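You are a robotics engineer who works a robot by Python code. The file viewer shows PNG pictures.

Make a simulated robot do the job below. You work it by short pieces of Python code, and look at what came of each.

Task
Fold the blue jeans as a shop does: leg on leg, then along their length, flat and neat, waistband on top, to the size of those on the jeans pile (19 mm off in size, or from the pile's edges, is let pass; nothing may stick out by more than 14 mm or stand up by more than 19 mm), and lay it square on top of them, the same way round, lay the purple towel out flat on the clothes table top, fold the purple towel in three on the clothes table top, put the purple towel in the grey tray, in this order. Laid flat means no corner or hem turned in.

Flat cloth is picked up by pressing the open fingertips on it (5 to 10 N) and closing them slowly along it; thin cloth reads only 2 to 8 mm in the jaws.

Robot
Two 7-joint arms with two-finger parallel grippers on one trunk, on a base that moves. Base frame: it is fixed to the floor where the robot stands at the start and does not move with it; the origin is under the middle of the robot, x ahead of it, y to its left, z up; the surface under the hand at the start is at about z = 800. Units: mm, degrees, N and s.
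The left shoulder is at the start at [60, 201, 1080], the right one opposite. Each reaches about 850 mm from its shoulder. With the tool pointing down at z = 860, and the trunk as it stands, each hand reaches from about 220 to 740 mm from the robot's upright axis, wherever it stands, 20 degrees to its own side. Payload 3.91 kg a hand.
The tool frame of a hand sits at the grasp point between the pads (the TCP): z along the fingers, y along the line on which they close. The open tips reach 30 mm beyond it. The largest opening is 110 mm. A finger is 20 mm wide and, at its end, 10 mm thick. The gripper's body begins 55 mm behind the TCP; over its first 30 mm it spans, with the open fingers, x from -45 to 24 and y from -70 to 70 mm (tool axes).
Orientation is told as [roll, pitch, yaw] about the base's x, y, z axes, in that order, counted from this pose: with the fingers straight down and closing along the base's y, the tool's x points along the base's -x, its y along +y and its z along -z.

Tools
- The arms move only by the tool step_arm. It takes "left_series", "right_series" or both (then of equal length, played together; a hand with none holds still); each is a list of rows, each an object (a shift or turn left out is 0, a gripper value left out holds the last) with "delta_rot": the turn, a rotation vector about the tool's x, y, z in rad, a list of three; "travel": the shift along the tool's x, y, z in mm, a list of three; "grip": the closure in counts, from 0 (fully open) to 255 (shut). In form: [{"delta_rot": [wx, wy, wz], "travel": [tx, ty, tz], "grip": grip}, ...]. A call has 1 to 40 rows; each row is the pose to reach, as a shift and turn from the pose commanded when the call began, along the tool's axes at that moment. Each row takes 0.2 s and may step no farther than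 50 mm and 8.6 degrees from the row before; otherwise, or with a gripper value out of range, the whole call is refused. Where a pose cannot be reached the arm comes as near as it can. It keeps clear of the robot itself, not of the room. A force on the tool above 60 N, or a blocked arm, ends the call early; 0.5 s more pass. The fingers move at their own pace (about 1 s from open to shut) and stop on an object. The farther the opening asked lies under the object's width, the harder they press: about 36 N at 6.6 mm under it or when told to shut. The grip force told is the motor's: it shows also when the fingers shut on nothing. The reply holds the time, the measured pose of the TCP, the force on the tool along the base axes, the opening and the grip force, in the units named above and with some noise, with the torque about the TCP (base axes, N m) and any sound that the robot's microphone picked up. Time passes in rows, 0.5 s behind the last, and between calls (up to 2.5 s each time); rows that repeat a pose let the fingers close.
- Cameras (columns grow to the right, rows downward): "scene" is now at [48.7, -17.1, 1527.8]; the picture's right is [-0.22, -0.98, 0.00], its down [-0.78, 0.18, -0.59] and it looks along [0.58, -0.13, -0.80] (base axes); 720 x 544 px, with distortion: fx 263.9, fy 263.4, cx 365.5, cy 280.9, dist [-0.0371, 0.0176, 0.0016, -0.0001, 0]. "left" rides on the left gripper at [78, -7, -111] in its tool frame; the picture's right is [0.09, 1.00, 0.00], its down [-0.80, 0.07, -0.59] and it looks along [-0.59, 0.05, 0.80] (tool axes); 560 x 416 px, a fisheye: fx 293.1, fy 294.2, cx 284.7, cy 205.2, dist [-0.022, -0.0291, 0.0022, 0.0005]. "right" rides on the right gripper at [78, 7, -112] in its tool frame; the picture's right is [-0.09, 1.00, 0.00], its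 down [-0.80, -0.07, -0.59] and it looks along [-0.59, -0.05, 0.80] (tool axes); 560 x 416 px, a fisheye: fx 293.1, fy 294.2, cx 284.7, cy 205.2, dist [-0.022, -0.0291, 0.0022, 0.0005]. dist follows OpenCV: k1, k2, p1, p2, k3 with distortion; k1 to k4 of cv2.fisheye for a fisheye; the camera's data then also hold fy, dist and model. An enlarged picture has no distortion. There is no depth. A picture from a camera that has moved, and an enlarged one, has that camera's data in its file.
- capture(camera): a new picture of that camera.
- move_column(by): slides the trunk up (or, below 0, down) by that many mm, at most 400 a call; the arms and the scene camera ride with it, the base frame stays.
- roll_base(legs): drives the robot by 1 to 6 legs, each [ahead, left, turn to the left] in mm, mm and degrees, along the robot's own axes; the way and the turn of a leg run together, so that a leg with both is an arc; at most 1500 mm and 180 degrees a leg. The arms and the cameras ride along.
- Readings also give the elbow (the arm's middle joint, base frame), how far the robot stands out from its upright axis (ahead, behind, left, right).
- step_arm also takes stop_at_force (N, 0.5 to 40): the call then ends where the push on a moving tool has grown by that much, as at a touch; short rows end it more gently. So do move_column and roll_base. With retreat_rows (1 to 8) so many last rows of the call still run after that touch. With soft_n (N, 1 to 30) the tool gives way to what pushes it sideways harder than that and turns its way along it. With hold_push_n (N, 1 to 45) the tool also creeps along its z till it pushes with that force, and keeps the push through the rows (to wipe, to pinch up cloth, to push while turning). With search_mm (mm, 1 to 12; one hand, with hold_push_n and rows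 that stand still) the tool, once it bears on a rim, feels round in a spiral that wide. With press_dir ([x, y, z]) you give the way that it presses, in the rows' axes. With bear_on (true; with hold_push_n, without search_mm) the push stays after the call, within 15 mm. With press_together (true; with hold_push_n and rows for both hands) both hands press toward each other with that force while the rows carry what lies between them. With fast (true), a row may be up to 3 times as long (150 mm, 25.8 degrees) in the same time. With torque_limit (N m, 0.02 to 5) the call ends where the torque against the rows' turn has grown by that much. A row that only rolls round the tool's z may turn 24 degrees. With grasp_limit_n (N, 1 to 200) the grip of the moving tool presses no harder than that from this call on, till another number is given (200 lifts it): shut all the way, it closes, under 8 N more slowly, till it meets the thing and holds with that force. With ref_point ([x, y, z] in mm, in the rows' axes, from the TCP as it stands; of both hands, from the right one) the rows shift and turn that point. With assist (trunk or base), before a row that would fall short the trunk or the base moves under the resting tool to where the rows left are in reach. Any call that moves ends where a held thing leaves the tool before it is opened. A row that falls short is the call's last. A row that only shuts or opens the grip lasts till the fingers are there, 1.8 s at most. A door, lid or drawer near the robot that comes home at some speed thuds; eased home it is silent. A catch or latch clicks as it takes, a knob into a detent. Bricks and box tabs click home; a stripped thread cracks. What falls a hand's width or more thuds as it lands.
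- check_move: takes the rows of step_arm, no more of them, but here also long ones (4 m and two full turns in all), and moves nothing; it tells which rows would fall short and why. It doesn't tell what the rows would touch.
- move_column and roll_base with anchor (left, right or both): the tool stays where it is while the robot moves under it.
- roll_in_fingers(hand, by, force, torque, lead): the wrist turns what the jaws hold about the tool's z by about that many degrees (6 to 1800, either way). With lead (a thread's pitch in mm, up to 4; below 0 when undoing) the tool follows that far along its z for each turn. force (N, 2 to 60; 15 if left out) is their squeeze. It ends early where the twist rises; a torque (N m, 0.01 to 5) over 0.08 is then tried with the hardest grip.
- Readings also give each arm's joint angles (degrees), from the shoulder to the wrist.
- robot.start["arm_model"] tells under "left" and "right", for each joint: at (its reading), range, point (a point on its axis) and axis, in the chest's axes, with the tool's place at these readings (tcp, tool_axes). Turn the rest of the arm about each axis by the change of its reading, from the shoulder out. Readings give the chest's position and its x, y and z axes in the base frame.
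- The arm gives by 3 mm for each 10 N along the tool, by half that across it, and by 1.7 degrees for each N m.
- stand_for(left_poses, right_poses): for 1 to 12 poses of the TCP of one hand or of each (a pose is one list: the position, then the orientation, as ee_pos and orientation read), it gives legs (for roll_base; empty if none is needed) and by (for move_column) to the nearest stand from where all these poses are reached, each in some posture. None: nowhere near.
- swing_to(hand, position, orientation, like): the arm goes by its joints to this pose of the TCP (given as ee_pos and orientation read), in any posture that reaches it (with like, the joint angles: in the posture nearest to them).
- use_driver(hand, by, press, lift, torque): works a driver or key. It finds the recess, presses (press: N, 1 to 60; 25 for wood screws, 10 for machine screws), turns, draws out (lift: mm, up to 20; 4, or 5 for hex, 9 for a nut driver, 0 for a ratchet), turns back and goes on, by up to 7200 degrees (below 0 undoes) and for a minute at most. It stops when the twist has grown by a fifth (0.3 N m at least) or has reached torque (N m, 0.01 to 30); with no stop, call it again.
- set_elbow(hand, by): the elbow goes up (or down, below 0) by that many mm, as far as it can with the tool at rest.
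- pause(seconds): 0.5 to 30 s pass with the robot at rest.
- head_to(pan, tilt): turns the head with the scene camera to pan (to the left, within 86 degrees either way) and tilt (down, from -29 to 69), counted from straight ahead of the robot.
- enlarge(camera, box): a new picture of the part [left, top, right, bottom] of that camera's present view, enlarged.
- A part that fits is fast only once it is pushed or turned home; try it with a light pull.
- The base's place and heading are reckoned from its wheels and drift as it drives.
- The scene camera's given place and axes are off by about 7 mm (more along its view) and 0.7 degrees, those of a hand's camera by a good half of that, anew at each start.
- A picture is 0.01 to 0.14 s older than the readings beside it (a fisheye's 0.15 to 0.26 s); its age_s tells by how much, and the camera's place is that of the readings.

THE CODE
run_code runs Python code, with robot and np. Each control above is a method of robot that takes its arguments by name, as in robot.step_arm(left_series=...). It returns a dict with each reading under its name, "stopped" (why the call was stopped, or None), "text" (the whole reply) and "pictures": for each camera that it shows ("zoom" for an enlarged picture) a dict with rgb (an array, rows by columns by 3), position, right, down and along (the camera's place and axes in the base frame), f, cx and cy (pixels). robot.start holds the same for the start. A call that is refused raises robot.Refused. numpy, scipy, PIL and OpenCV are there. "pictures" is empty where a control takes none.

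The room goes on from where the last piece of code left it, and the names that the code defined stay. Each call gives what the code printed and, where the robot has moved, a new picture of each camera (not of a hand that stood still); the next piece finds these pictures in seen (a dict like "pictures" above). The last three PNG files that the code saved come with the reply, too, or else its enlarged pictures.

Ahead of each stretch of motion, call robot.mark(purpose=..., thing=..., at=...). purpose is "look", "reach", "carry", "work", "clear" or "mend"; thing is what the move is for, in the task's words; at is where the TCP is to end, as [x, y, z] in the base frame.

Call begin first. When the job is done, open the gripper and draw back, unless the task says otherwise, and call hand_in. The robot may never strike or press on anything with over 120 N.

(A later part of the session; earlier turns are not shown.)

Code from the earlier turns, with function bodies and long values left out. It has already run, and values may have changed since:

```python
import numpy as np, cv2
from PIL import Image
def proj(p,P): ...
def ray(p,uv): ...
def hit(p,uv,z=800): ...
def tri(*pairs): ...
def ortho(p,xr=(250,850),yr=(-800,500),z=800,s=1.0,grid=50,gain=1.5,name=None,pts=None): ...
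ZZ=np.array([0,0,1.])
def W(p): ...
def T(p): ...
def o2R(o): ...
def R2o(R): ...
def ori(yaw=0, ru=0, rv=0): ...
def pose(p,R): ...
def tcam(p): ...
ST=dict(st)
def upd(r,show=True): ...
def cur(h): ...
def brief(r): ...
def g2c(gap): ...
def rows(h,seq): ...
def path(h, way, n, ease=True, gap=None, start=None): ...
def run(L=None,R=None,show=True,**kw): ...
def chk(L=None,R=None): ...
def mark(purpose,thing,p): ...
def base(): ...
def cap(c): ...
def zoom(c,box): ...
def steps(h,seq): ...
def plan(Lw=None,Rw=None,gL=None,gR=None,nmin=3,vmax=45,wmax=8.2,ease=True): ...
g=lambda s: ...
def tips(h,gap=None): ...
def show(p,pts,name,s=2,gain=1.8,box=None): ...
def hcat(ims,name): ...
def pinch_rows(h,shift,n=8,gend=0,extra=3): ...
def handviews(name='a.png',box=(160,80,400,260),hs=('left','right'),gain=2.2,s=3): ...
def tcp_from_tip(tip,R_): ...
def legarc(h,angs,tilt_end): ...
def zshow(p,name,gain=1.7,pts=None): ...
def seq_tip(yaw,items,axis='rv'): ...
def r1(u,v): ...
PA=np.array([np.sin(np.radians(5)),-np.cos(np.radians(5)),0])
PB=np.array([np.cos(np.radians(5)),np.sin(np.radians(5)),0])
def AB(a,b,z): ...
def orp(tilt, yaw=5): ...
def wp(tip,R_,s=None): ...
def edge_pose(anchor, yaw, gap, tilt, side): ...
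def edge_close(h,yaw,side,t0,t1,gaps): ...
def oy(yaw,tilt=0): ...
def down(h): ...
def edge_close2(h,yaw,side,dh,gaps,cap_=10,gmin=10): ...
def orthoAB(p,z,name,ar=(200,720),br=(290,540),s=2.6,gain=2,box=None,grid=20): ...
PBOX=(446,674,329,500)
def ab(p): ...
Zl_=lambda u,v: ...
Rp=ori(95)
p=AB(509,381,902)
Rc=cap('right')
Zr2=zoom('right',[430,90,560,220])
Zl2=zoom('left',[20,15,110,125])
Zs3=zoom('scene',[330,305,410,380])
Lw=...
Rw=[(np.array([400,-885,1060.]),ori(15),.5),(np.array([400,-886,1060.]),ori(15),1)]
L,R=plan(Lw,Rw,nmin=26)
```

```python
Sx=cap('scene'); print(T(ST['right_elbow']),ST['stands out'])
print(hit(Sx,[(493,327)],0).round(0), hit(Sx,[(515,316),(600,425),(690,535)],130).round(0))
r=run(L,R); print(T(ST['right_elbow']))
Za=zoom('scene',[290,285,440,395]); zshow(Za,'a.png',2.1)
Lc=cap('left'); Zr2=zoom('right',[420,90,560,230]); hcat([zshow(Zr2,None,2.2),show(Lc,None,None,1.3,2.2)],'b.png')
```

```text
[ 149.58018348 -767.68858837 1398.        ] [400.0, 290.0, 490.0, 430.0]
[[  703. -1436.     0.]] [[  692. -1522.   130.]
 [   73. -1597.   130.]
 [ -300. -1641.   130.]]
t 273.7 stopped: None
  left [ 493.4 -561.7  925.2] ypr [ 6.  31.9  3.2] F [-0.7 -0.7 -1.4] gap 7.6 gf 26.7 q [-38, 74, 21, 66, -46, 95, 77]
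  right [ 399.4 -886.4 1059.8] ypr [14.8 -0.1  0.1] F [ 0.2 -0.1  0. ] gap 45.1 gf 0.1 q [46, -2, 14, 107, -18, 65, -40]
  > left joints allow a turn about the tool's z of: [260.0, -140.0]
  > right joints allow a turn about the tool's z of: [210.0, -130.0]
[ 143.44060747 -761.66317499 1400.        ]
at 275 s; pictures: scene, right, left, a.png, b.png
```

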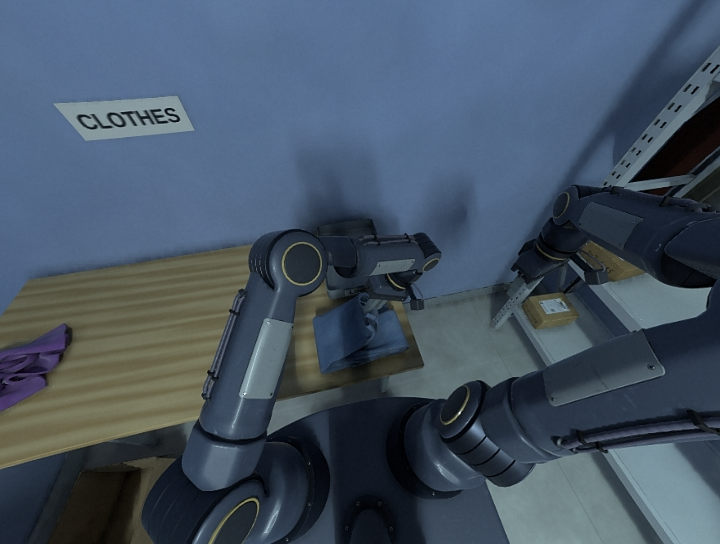

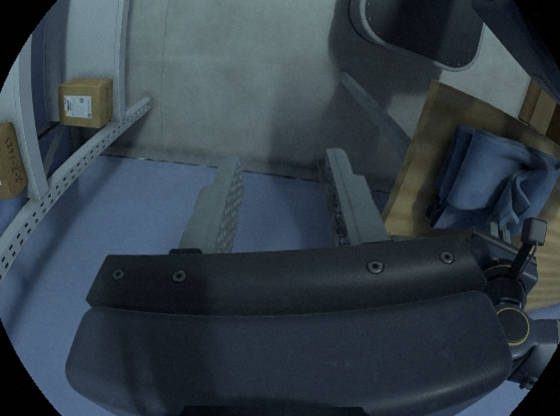

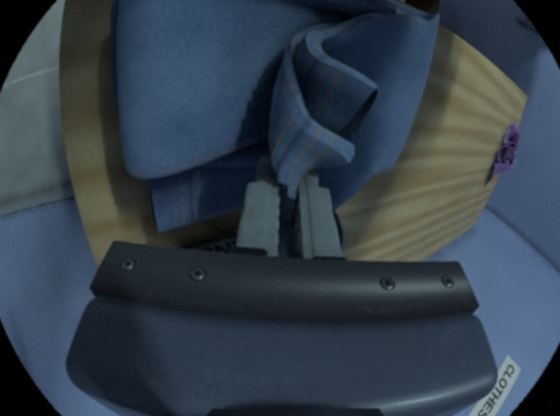

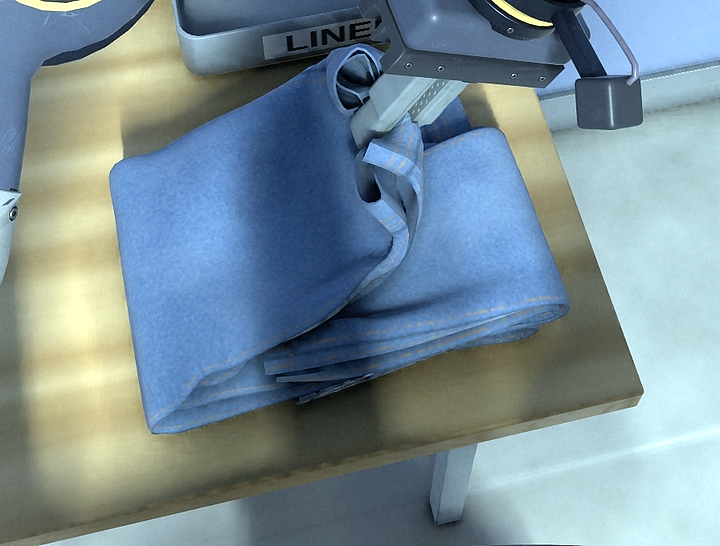

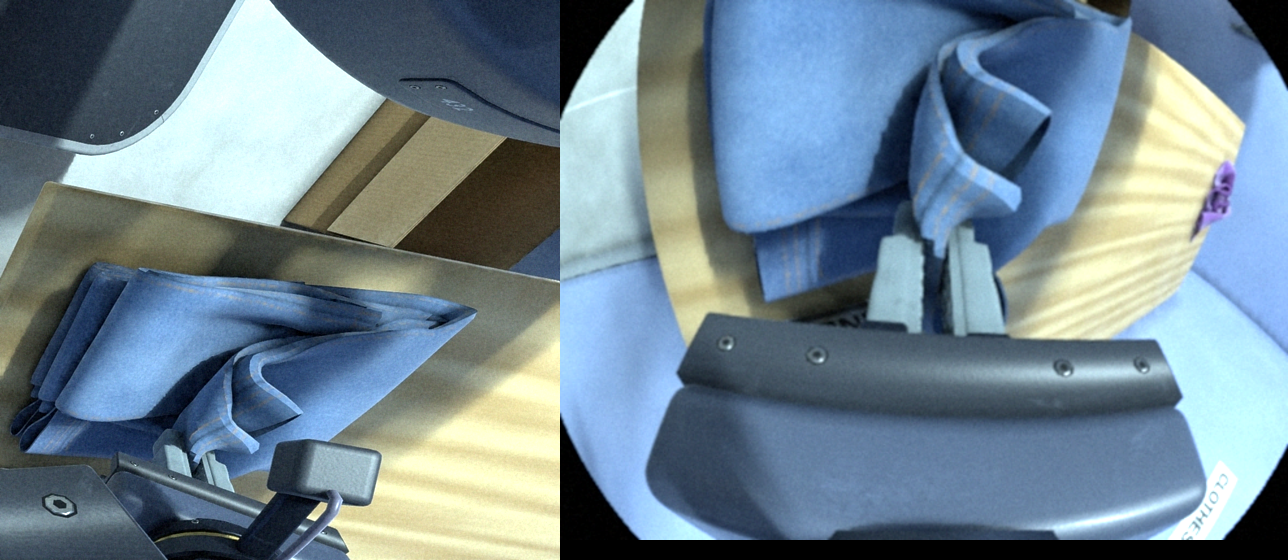

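```python
orthoAB(Za,866,'c.png',box=PBOX,ar=(380,720))
Zs3=zoom('scene',[335,285,405,350]); zshow(Zs3,'a.png',2.2)
```

```text
at 275 s; pictures: c.png, a.png
```

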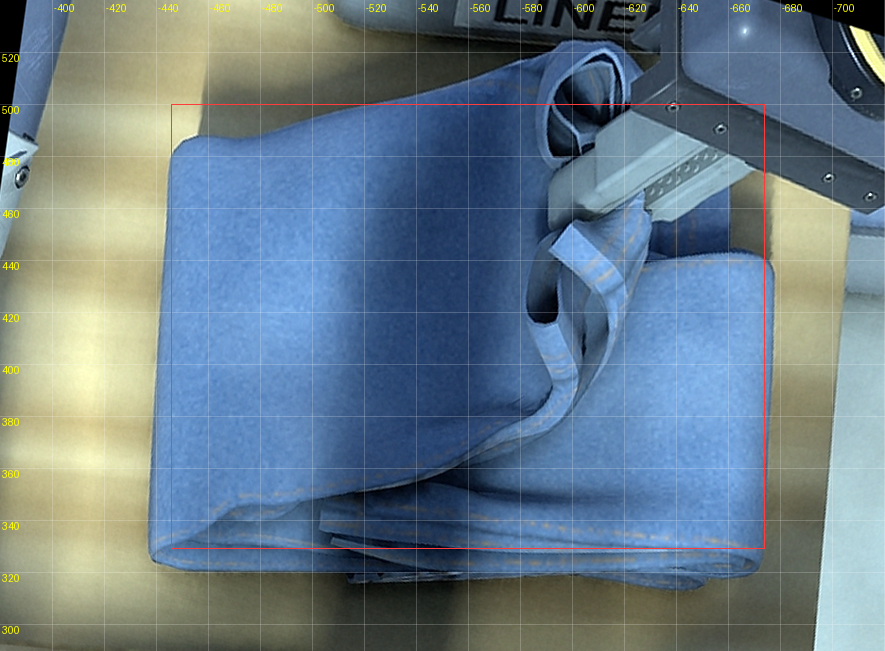

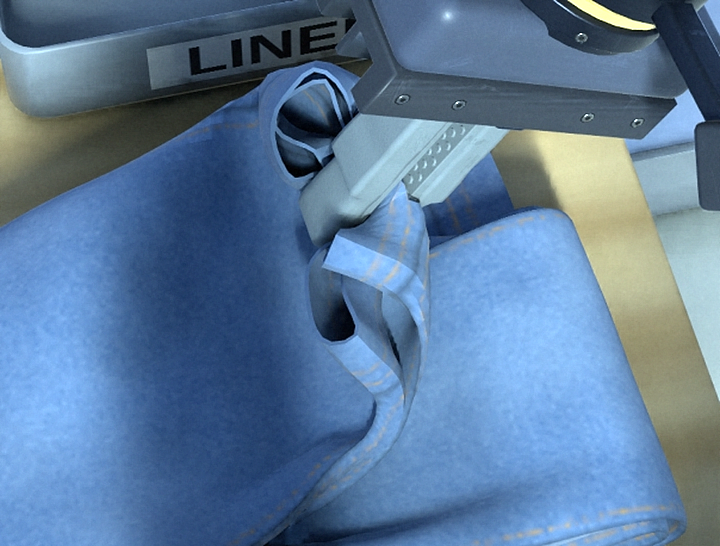

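```python
L=path('left',[wp(AB(596,443,884),orp(4))],7)
# the left (+y) finger is the one that brushes: anchor at its inner edge
def lf(a,z,g,t): return edge_pose(AB(a,443,z),5,g,t,-1)
L+=[lf(592,883,g,t)+(g2,) for g,t,g2 in [(8,2,20),(22,0,40),(42,0,62),(60,0,70),(70,0,70)]]
L+=[lf(a,z,70,-2)+(70,) for a,z in [(598,881),(607,880),(617,879),(627,879),(637,879),(647,879),(657,879),(667,881),(674,890),(677,910),(672,935),(660,955)]]
print(len(L),steps('left',L)); chk(L,None)
mark('clear','blue jeans, waistband',L[-1][0])
r=run(L,None)
Za=zoom('scene',[290,285,440,395]); zshow(Za,'a.png',2.1)
Lc=cap('left'); show(Lc,None,'b.png',2,2.2,[200,0,560,270])
```

```text
24 [np.float64(25.495097567963924), np.float64(6.706987797942817)]
every row is in reach
t 280.8 stopped: None
  left [ 501.1 -652.6  986.3] ypr [ 4.9 -2.1  0. ] F [-0.2 -0.3  0.1] gap 70.0 gf 0.1 q [-33, 65, 32, 69, -42, 73, 77]
  right [ 399.8 -886.4 1059.7] ypr [14.8 -0.   0.1] F [0.2 0.  0.2] gap 45.1 gf 0.0 q [46, -2, 14, 107, -18, 65, -40]
  > left joints allow a turn about the tool's z of: [260.0, -140.0]
at 281 s; pictures: scene, left, a.png, b.png
```

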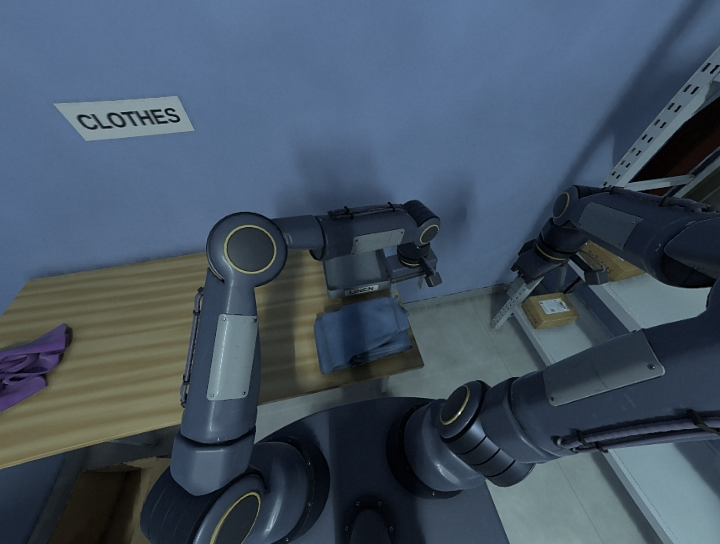

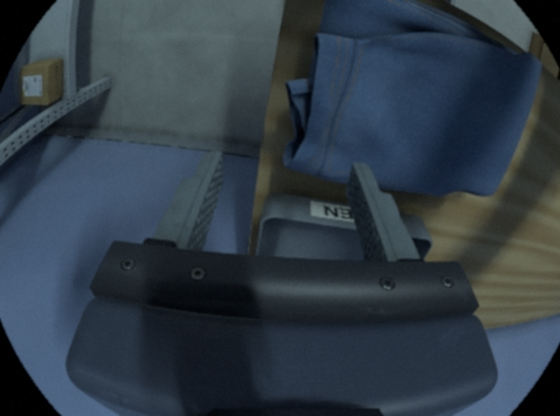

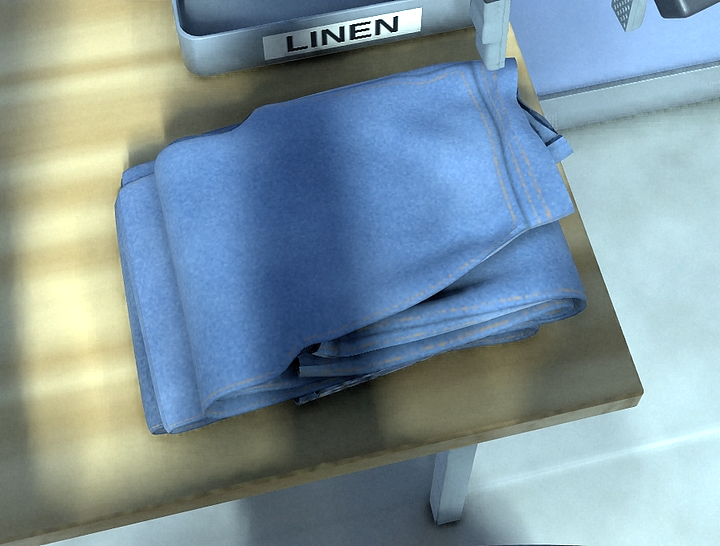

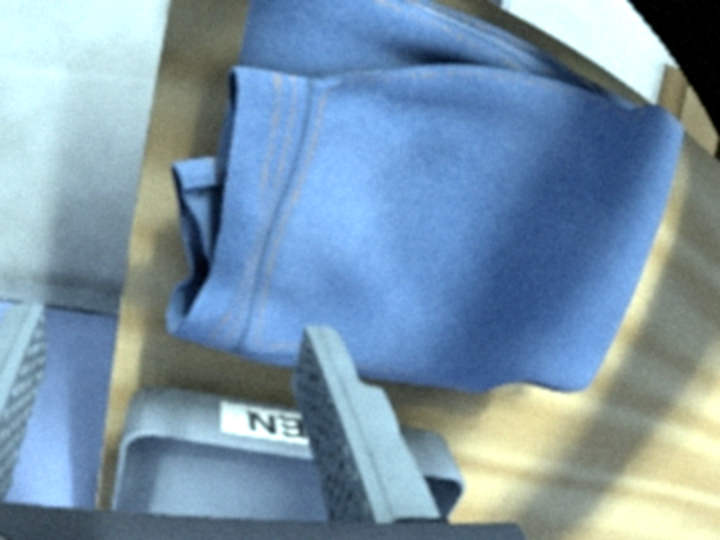

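```python
orthoAB(Za,872,'c.png',box=PBOX,ar=(400,740),s=3)
orthoAB(Lc,875,'b.png',box=(436,666,334,505),ar=(400,740),s=3)
Zr2=zoom('right',[420,100,560,240]); Zl2=zoom('left',[270,10,400,200]); hcat([zshow(Zr2,None,2.2),zshow(Zl2,None,2)],'a.png')
```

```text
at 281 s; pictures: c.png, b.png, a.png
```

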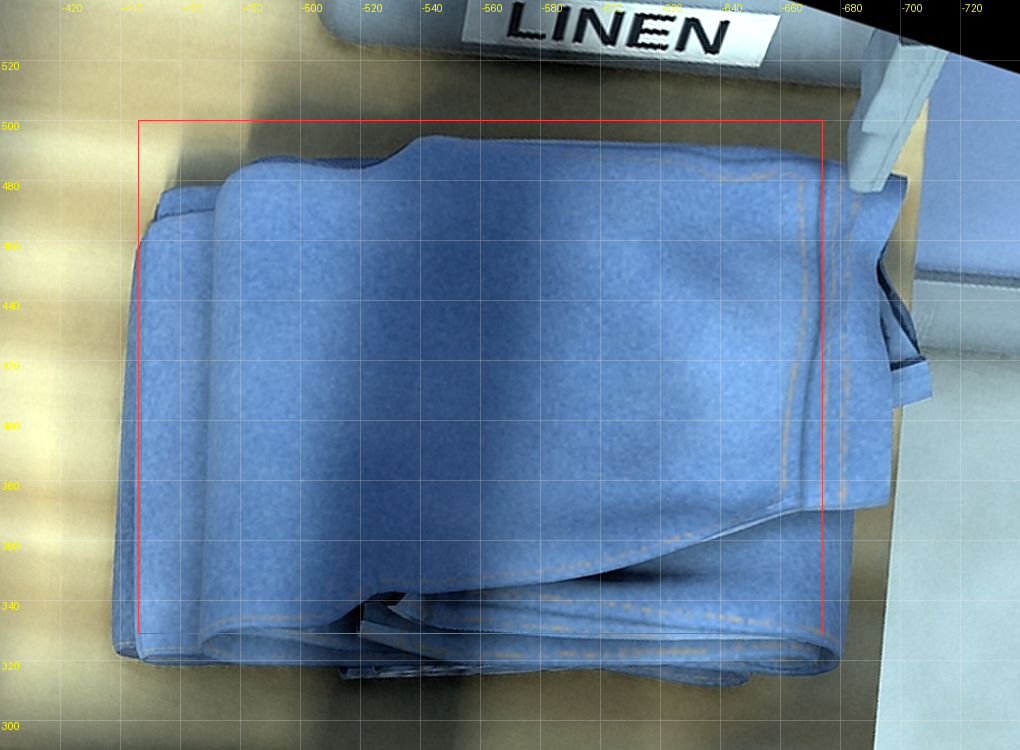

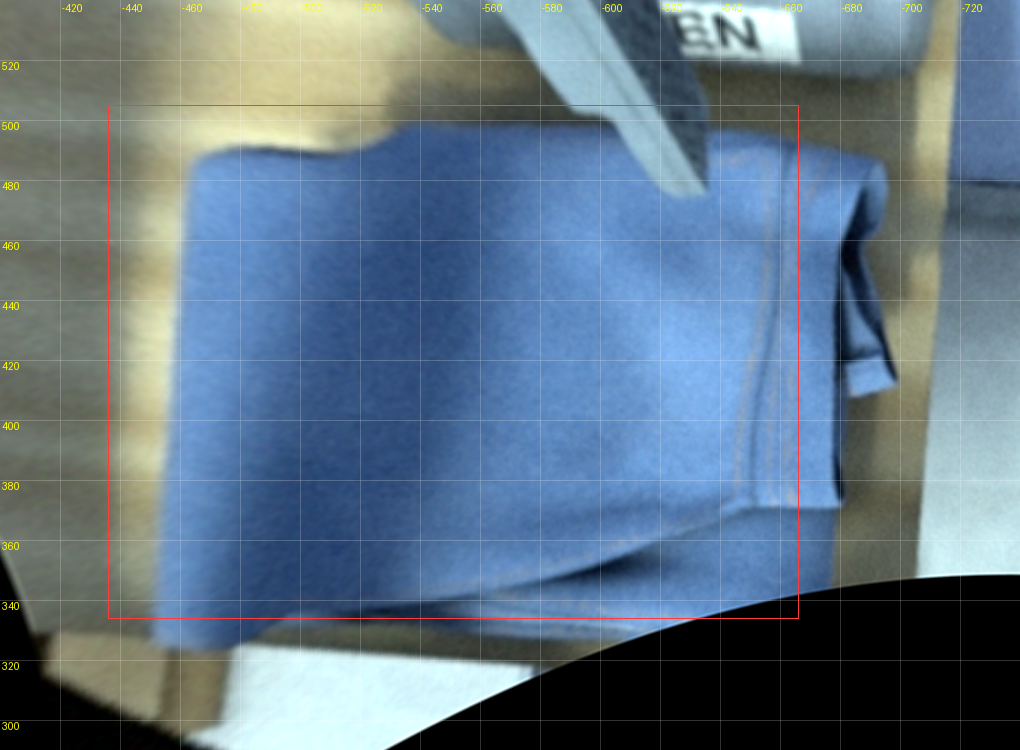

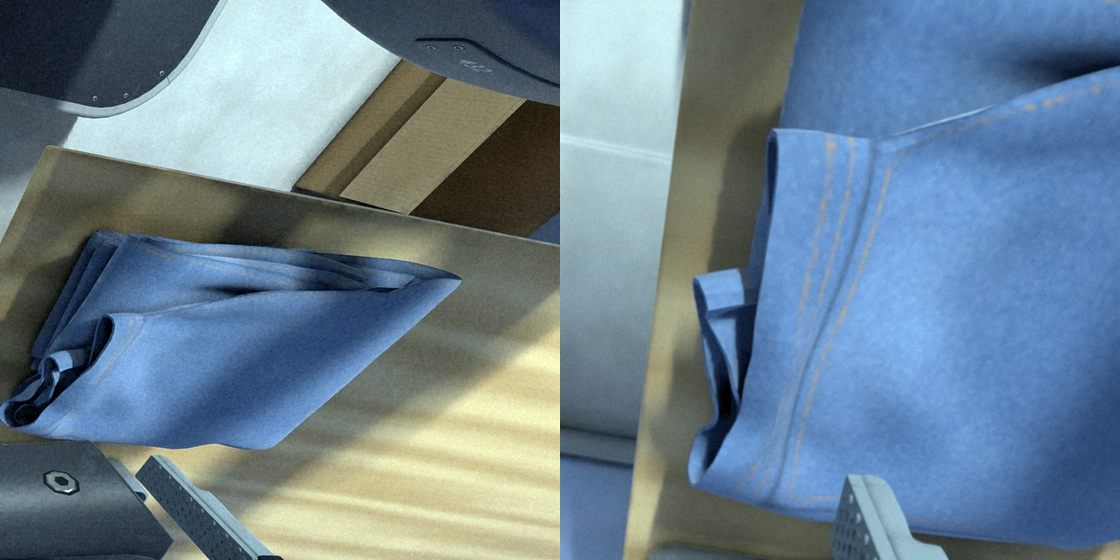

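```python
mark('mend','blue jeans, waistband',tcp_from_tip(AB(664,462,874),orp(80)))
Lw=[(np.array([480,-500,1020.]),ori(0),.3),(np.array([440,-180,1030.]),ori(-10),1)]
Rw=[wp(np.array([440,-850,975.]),orp(35,10),.45),wp(AB(735,462,882),orp(80),1)]
L,R=plan(Lw,Rw,gR=lambda s:45+19*min(1,2*s),nmin=16); print(len(L)); chk(L,R)
r=run(L,R)
Rc=cap('right'); Zr2=zoom('right',[190,40,410,260]); Za=zoom('scene',[360,280,460,370])
hcat([zshow(Zr2,None,2.2,tips('right')),zshow(Za,None,2)],'a.png')
```

```text
18
every row is in reach
t 284.9 stopped: None
  left [ 440.7 -179.1 1031.7] ypr [-10.2   0.1  -0.3] F [-0.1 -0.5  0.2] gap 70.0 gf 0.1 q [34, 4, 32, 118, -26, 60, 2]
  right [ 527.1 -720.9  887.3] ypr [27.  78.7 26.4] F [ 0.  -0.2  0.2] gap 64.1 gf 0.0 q [52, 61, 24, 80, 23, 85, -47]
  > left joints allow a turn about the tool's z of: [220.0, -170.0]
  > right joints allow a turn about the tool's z of: [240.0, -180.0]
at 285 s; pictures: scene, right, left, a.png
```

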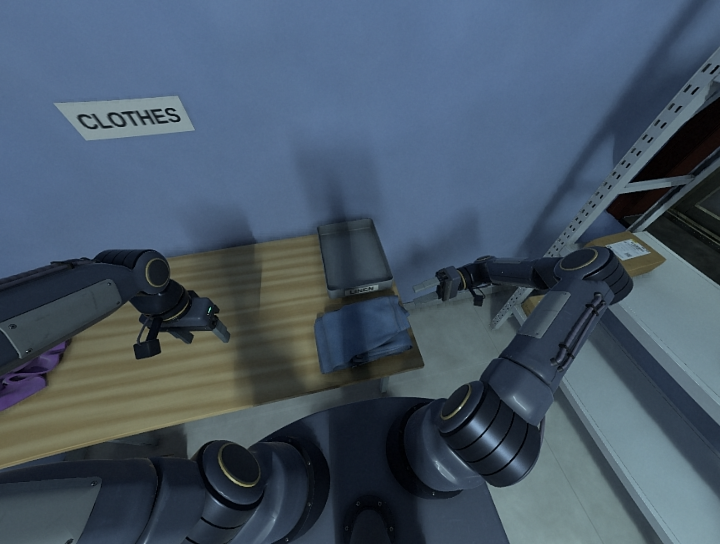

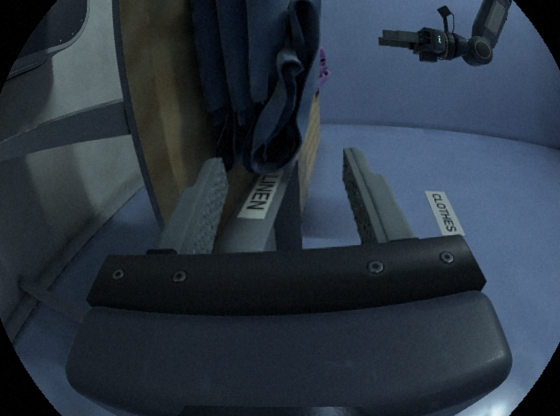

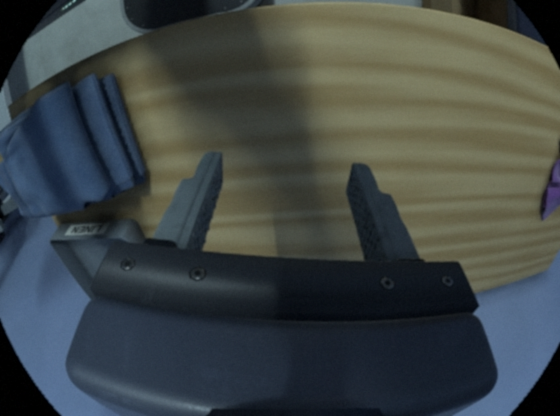

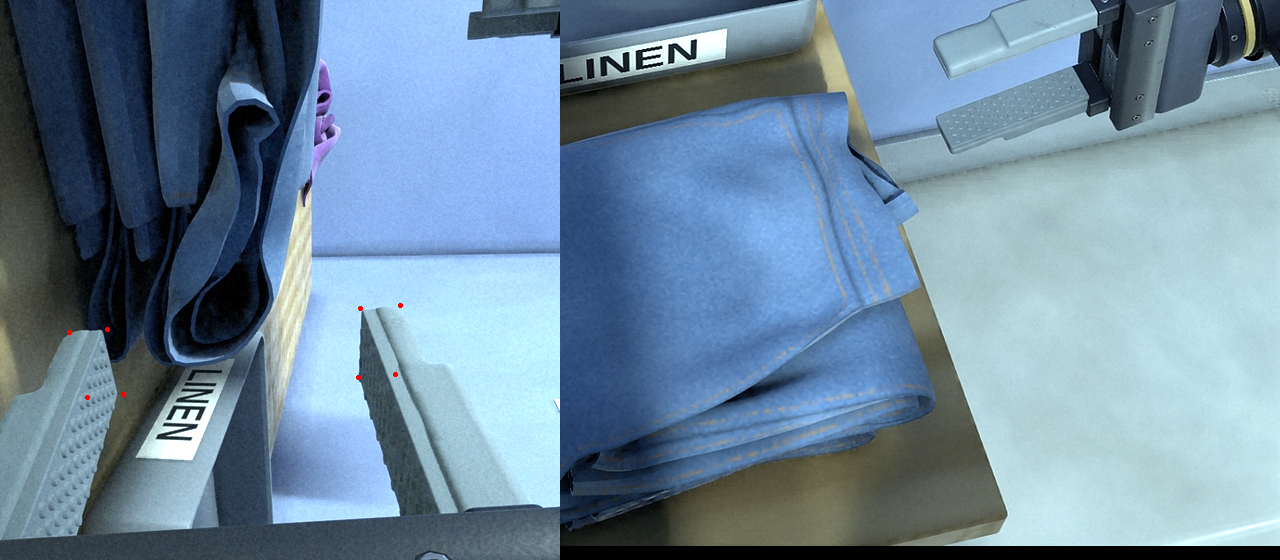

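```python
def vplane(p,a,name,br=(300,540),zr=(790,930),s=3,gain=2.4):
    M=np.stack([ZZ,-PB,PA],1); q=dict(p)
    for k in('position','right','down','along'): q[k]=p[k]@M
    ortho(q,xr=zr,yr=(-br[1],-br[0]),z=a,s=s,name=name,grid=10 if s>3.5 else 20,gain=gain)
    return Image.open(name).copy()
Zr3=zoom('right',[170,0,370,200])
I1=vplane(Zr3,686,'a.png',s=5); I2=vplane(Zr3,660,'b.png',s=5)
print(ab(Rc['position']))
```

```text
[872.7 383.9 913.2]
at 285 s; pictures: a.png, b.png
```

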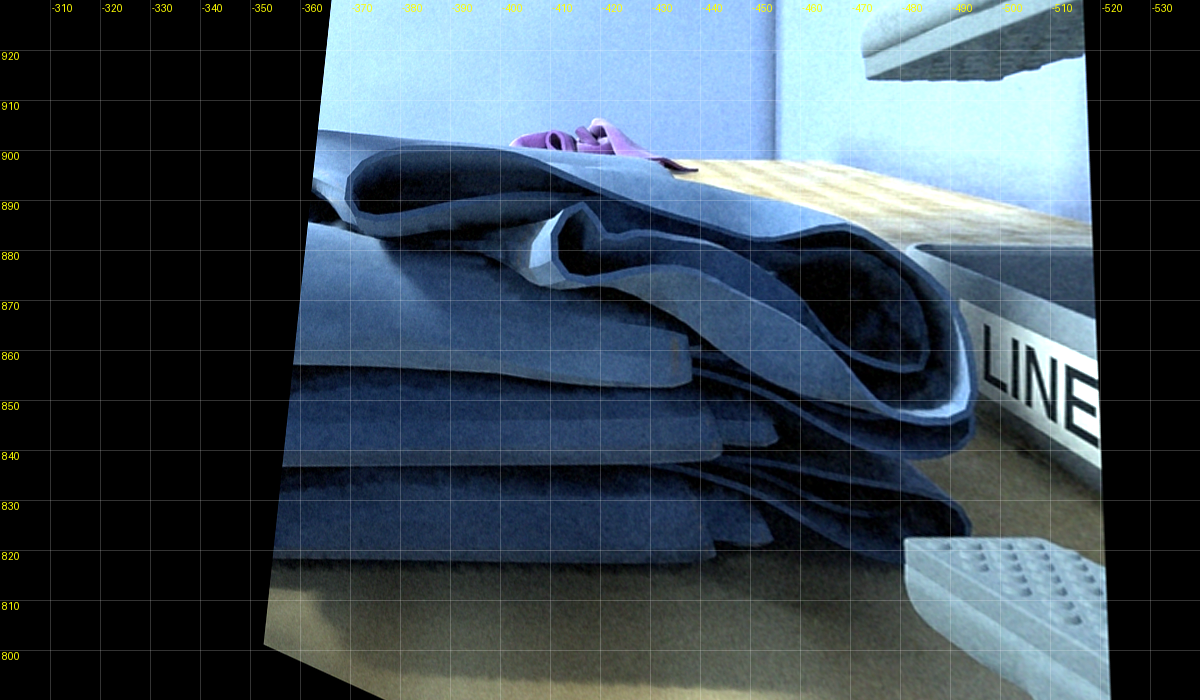

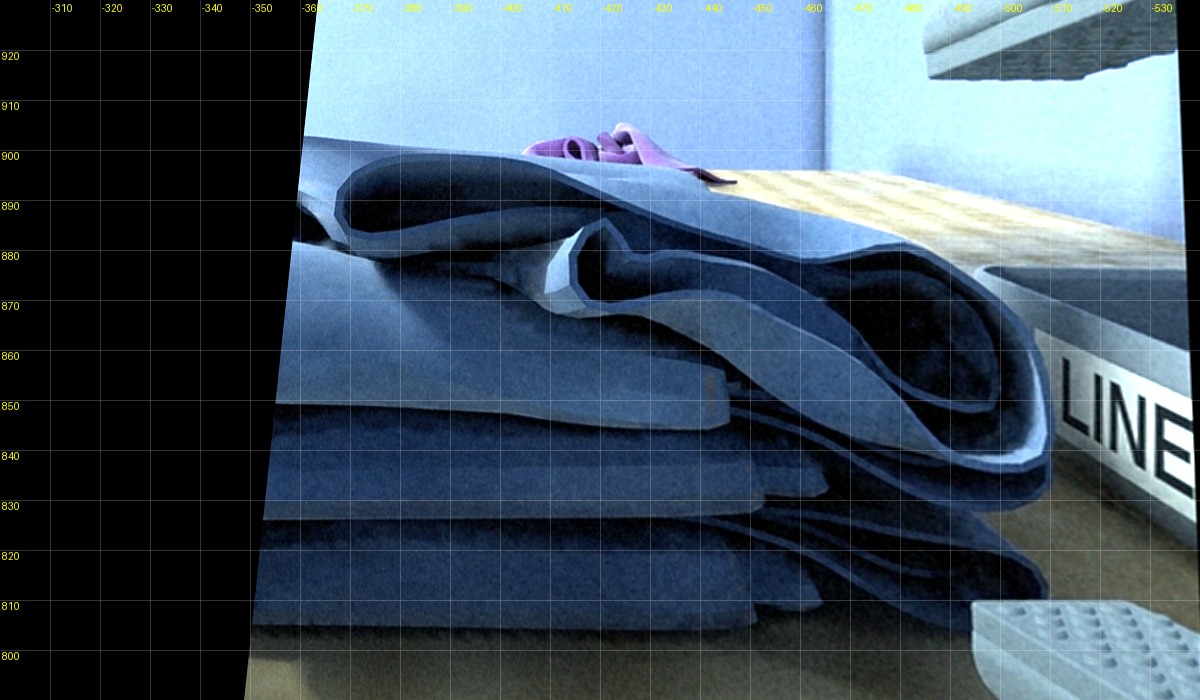

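```python
def cl(a,b,z,g,t=80): return edge_pose(AB(a,b,z),5,g,-t,1)
_,R=plan(None,[cl(700,455,848,64)+(.5,),cl(662,455,848,64)+(1,)],nmin=7)
R+=[cl(a,455,z,g)+(g2,) for a,z,g,g2 in [(661,852,58,56),(659,857,48,44),(657,862,36,32),(655,866,24,20),(655,868,14,8),(655,869,8,0),(655,869,7,0),(655,869,7,0),(655,869,7,0)]]
print(steps('right',R)); chk(None,R)
r=run(None,R)
Zr2=zoom('right',[170,0,410,240]); Za=zoom('scene',[360,280,460,370])
hcat([zshow(Zr2,None,2.4),zshow(Za,None,2)],'a.png')
```

```text
[np.float64(18.700910749232303), np.float64(0.07034721492727941)]
every row is in reach
t 288.1 stopped: None
  left [ 440.6 -179.2 1031.2] ypr [-10.2   0.2  -0.2] F [-0.1 -0.5  0.2] gap 70.0 gf 0.1 q [34, 4, 32, 118, -26, 60, 2]
  right [ 513.  -641.9  877.6] ypr [25.8 79.1 25.5] F [ 0.5 -0.3  0.3] gap 6.7 gf 17.0 q [49, 62, 25, 92, 26, 71, -50]
  > right joints allow a turn about the tool's z of: [250.0, -180.0]
at 288 s; pictures: scene, right, a.png
```

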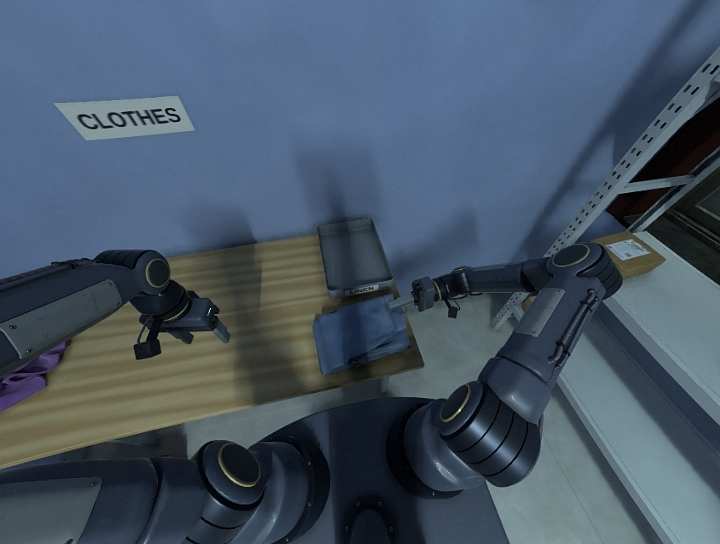

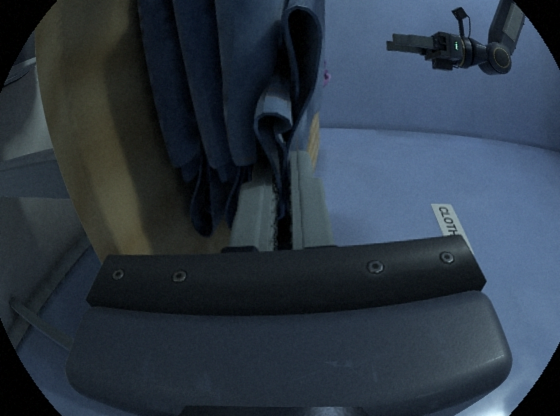

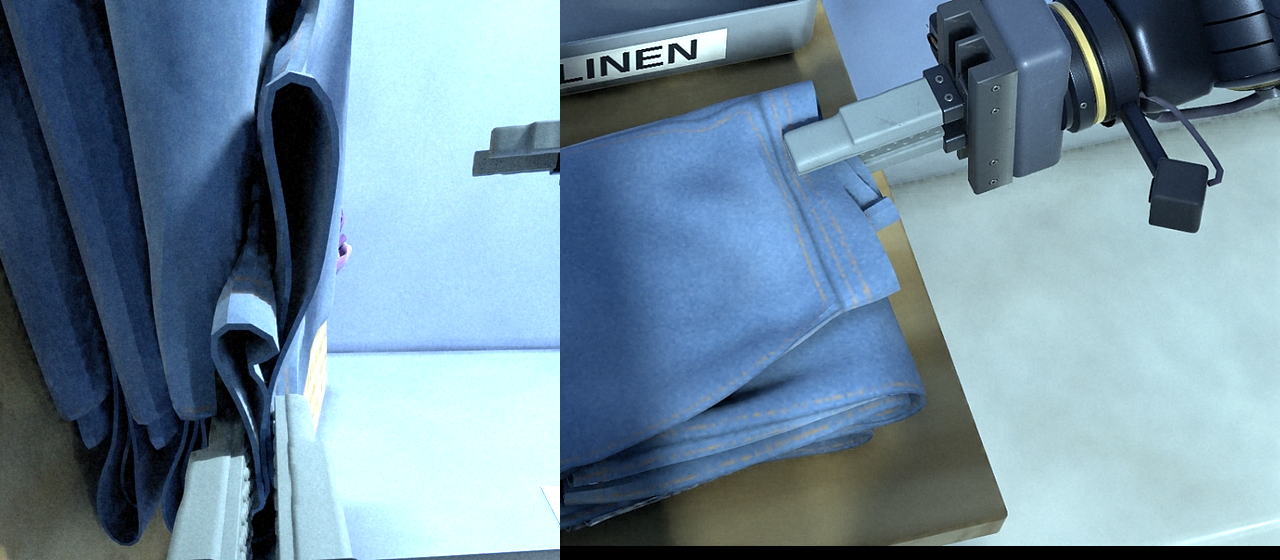

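```python
way=[cl(645,455,905,7,76)+(.18,),cl(600,455,945,7,68)+(.45,),cl(568,455,930,7,68)+(.64,),cl(595,455,898,7,74)+(.83,),cl(620,455,878,7,76)+(1,)]
R=path('right',way,20); print(steps('right',R)); chk(None,R)
r=run(None,R)
Za=zoom('scene',[290,285,440,395]); zshow(Za,'a.png',2.1)
orthoAB(Za,872,'c.png',box=PBOX,ar=(400,740),s=3)
```

```text
[np.float64(20.70918771306777), np.float64(2.401693106882452)]
every row is in reach
t 292.4 stopped: None
  left [ 440.6 -179.2 1031.2] ypr [-10.2   0.2  -0.2] F [ 0.  -0.6  0.1] gap 70.0 gf 0.0 q [34, 4, 32, 118, -26, 60, 2]
  right [ 510.1 -605.8  889.1] ypr [19.9 74.5 19.1] F [ 0.4 -0.3  0.4] gap 6.7 gf 16.8 q [46, 58, 26, 98, 27, 62, -49]
  > right joints allow a turn about the tool's z of: [250.0, -190.0]
at 293 s; pictures: scene, right, a.png, c.png
```

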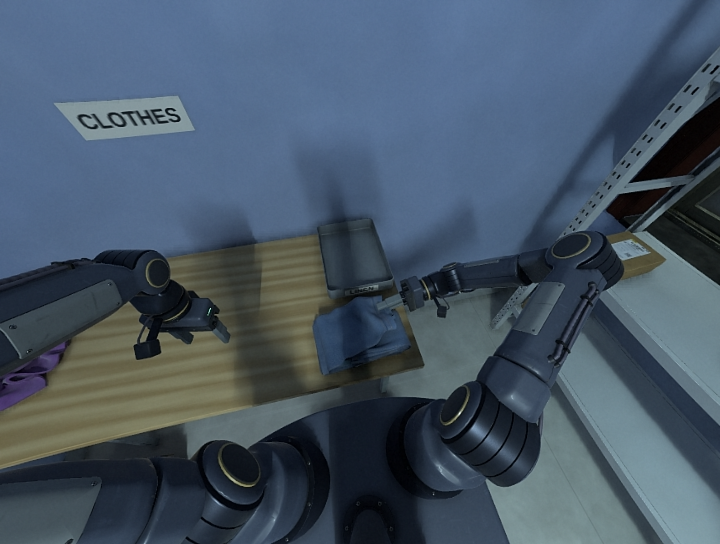

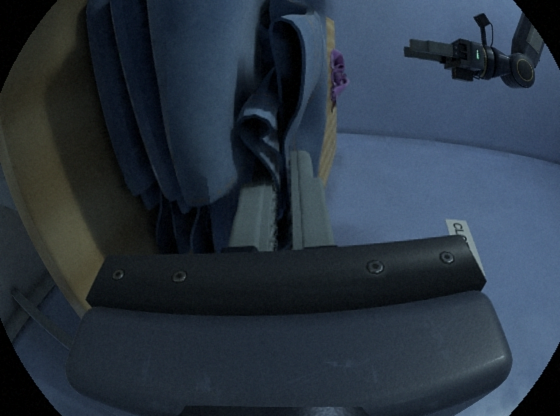

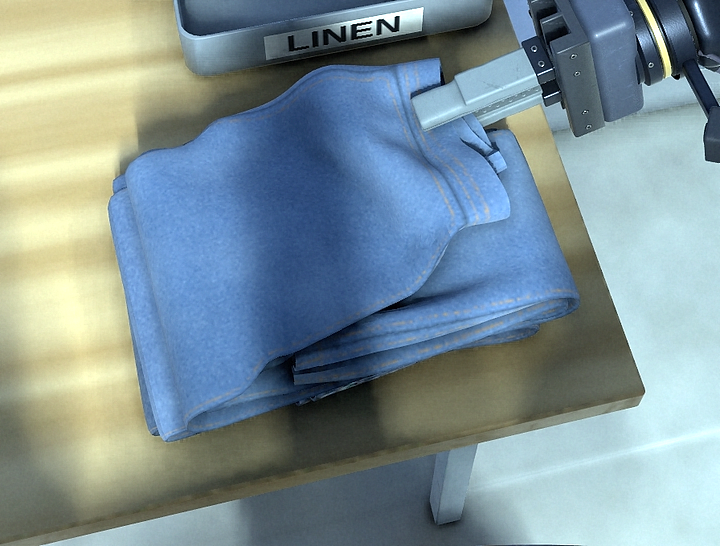

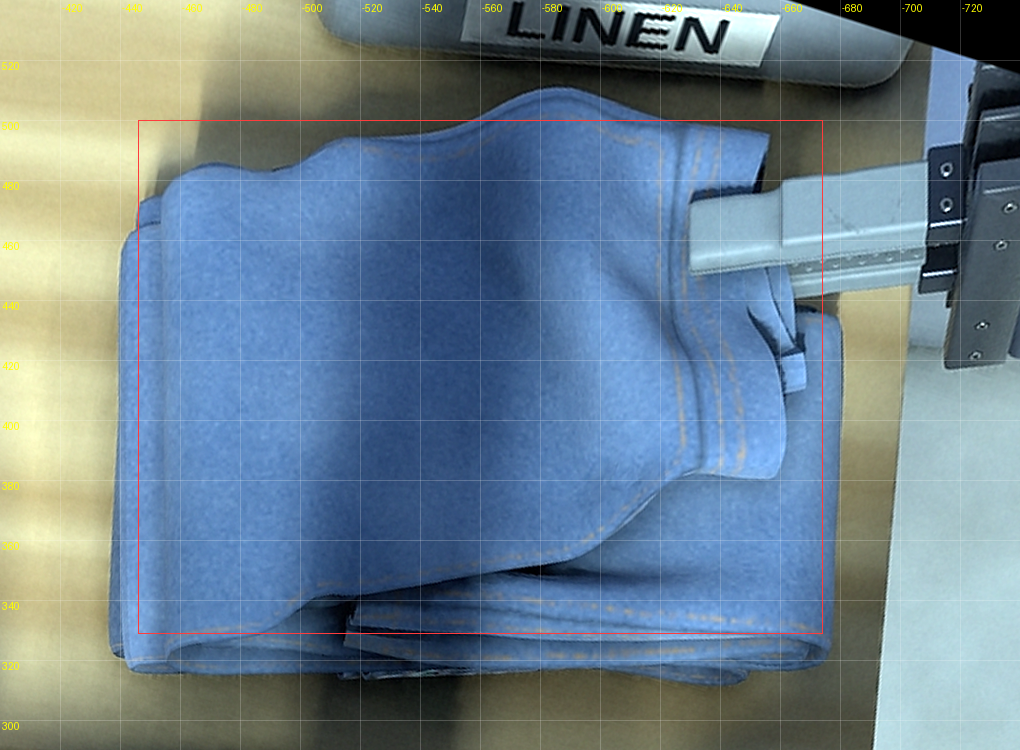

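```python
way=[cl(590,455,945,7,66)+(.13,),cl(510,455,1012,7,45)+(.32,),cl(425,455,1022,7,25)+(.5,),cl(500,455,1020,7,42)+(.67,),cl(566,455,978,7,60)+(.82,),cl(601,455,922,7,72)+(.92,),cl(613,455,880,7,76)+(1,)]
_,R=plan(None,way,nmin=30); print(len(R),steps('right',R)); chk(None,R)
r=run(None,R)
Za=zoom('scene',[290,285,440,395]); zshow(Za,'a.png',2.1)
orthoAB(Za,872,'c.png',box=PBOX,ar=(400,740),s=3)
```

```text
30 [np.float64(35.923045306122944), np.float64(6.277383850833497)]
every row is in reach
t 298.8 stopped: None
  left [ 440.6 -179.2 1031.1] ypr [-10.2   0.2  -0.2] F [-0.  -0.5  0. ] gap 70.0 gf 0.1 q [34, 4, 32, 118, -26, 60, 2]
  right [ 508.6 -599.7  890.2] ypr [20.4 75.5 19.9] F [ 0.6 -0.6  0.2] gap 6.7 gf 16.7 q [45, 58, 25, 99, 29, 62, -50]
  > right joints allow a turn about the tool's z of: [250.0, -190.0]
at 299 s; pictures: scene, right, a.png, c.png
```

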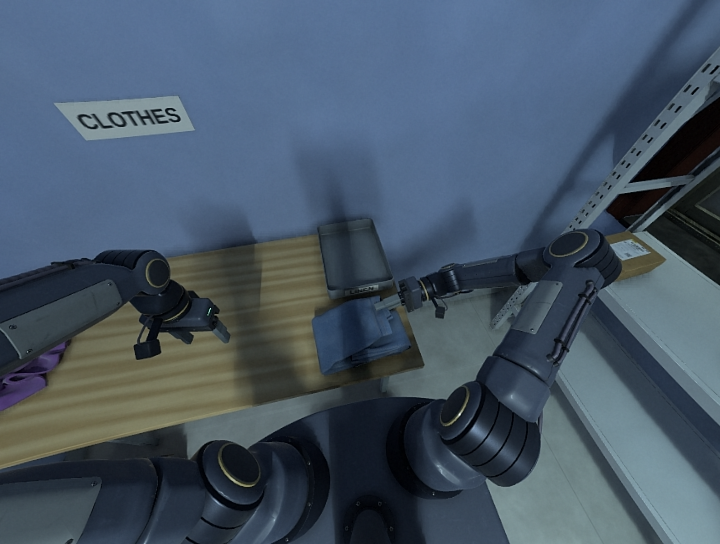

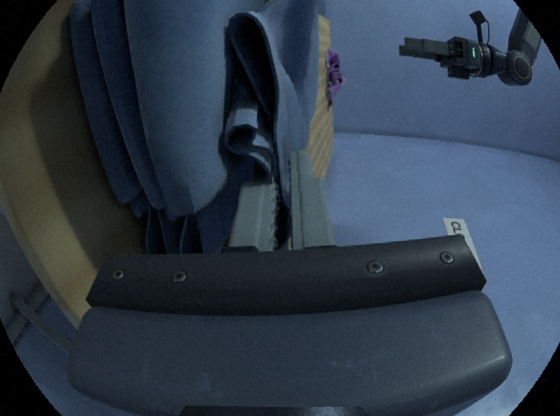

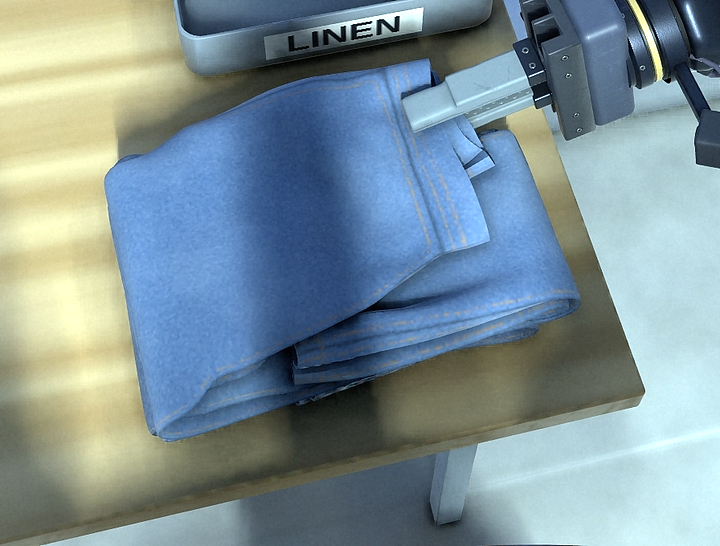

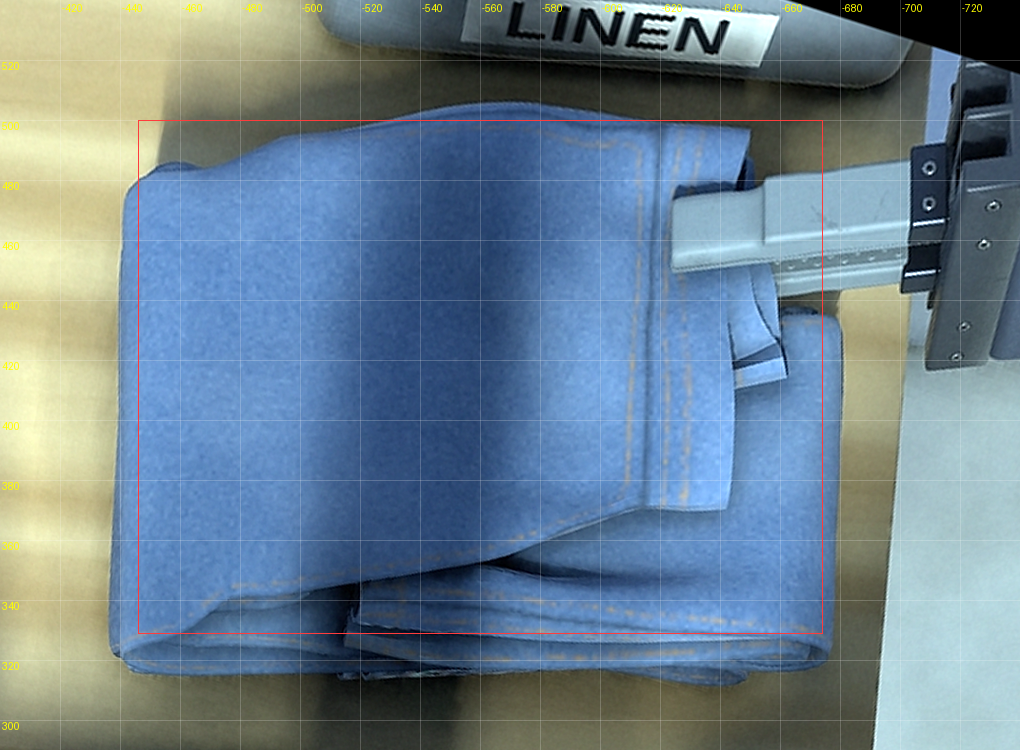

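```python
mark('work','blue jeans, press the fold flat',AB(452,410,895))
Rp=ori(-85)
Lw=[(AB(400,410,975),ori(-60),.68),(AB(450,410,935),Rp,.9),(AB(452,410,915),Rp,1)]
Rw=[cl(624,455,874,7,76)+(.45,),cl(624,455,873,7,76)+(1,)]
L,R=plan(Lw,Rw,nmin=14); print(len(L)); chk(L,R); run(L,R,show=False)
p=AB(452,410,903)
r=run([(p,Rp,None)]*8,None,hold_push_n=16,bear_on=True)
print(tips('left')[:,2].round(1))
Za=zoom('scene',[290,285,440,395]); zshow(Za,'a.png',2.1)
```

```text
20
every row is in reach
t 305.3 stopped: None
  left [ 448.1 -415.2  892.3] ypr [-85.1   0.2  -0.5] F [-1.3  0.7 17. ] gap 69.7 gf 0.1 q [1, 49, 37, 118, -63, 53, -3]
  right [ 509.9 -610.1  884. ] ypr [19.4 75.1 18.8] F [0.2 0.5 0.3] gap 6.7 gf 16.5 q [45, 58, 24, 97, 28, 63, -50]
  > left joints allow a turn about the tool's z of: [170.0, -280.0]
[862.  861.9 862.  861.9 862.6 862.7 862.6 862.7]
at 305 s; pictures: scene, right, left, a.png
```

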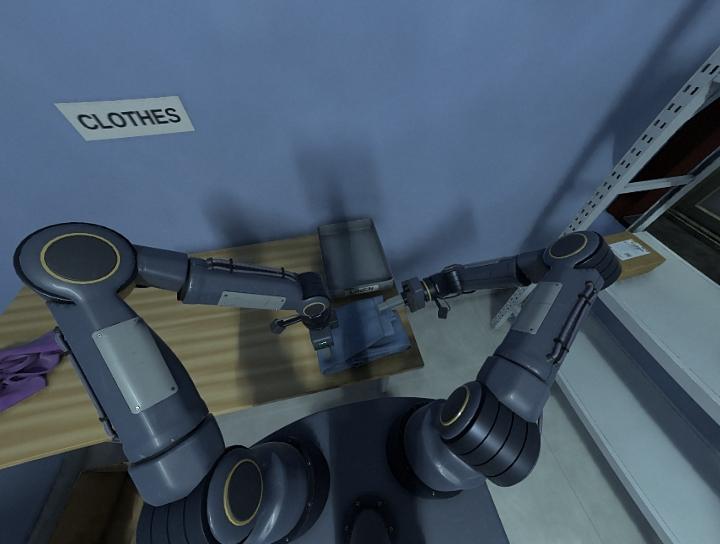

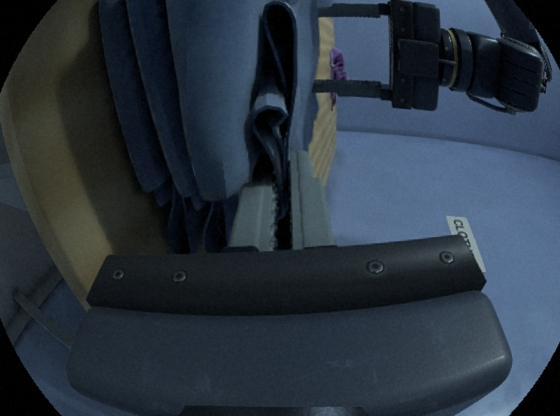

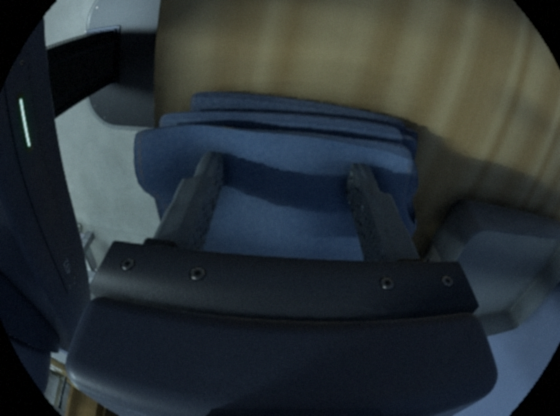

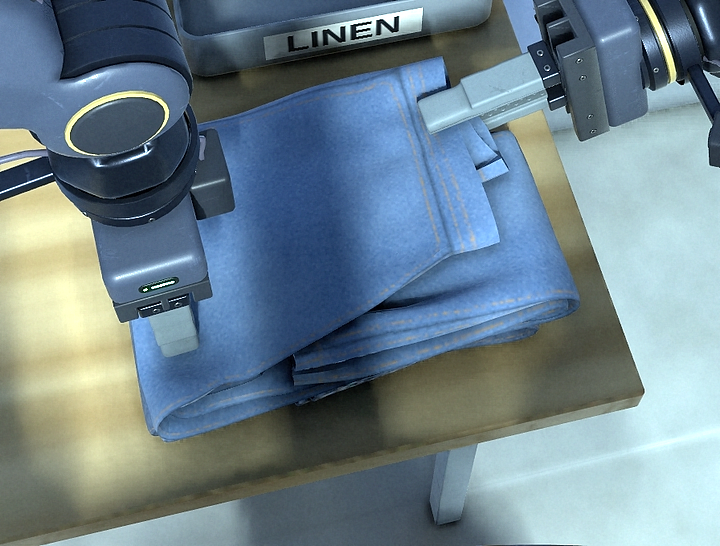

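```python
print(cur('left'),cur('right'),base())
```

```text
(array([ 448.10559048, -415.1950262 ,  892.3       ]), array([[ 0.08889376,  0.99600043,  0.00900227],
       [ 0.996035  , -0.08892125,  0.00270096],
       [ 0.00349065,  0.00872648, -0.99995583]])) (array([ 509.89388543, -610.12705693,  884.        ]), array([[-0.99604107,  0.02165599,  0.08621609],
       [ 0.0888943 ,  0.24265056,  0.96603236],
       [ 0.        ,  0.96987202, -0.24361501]])) (array([  94.8, -452.8]), 0.0)
at 305 s; pictures: none, as the robot has not moved
```

```python
p=zoom('scene',[290,285,440,395]); zshow(p,'a.png')
```

```text
at 305 s; pictures: a.png
```

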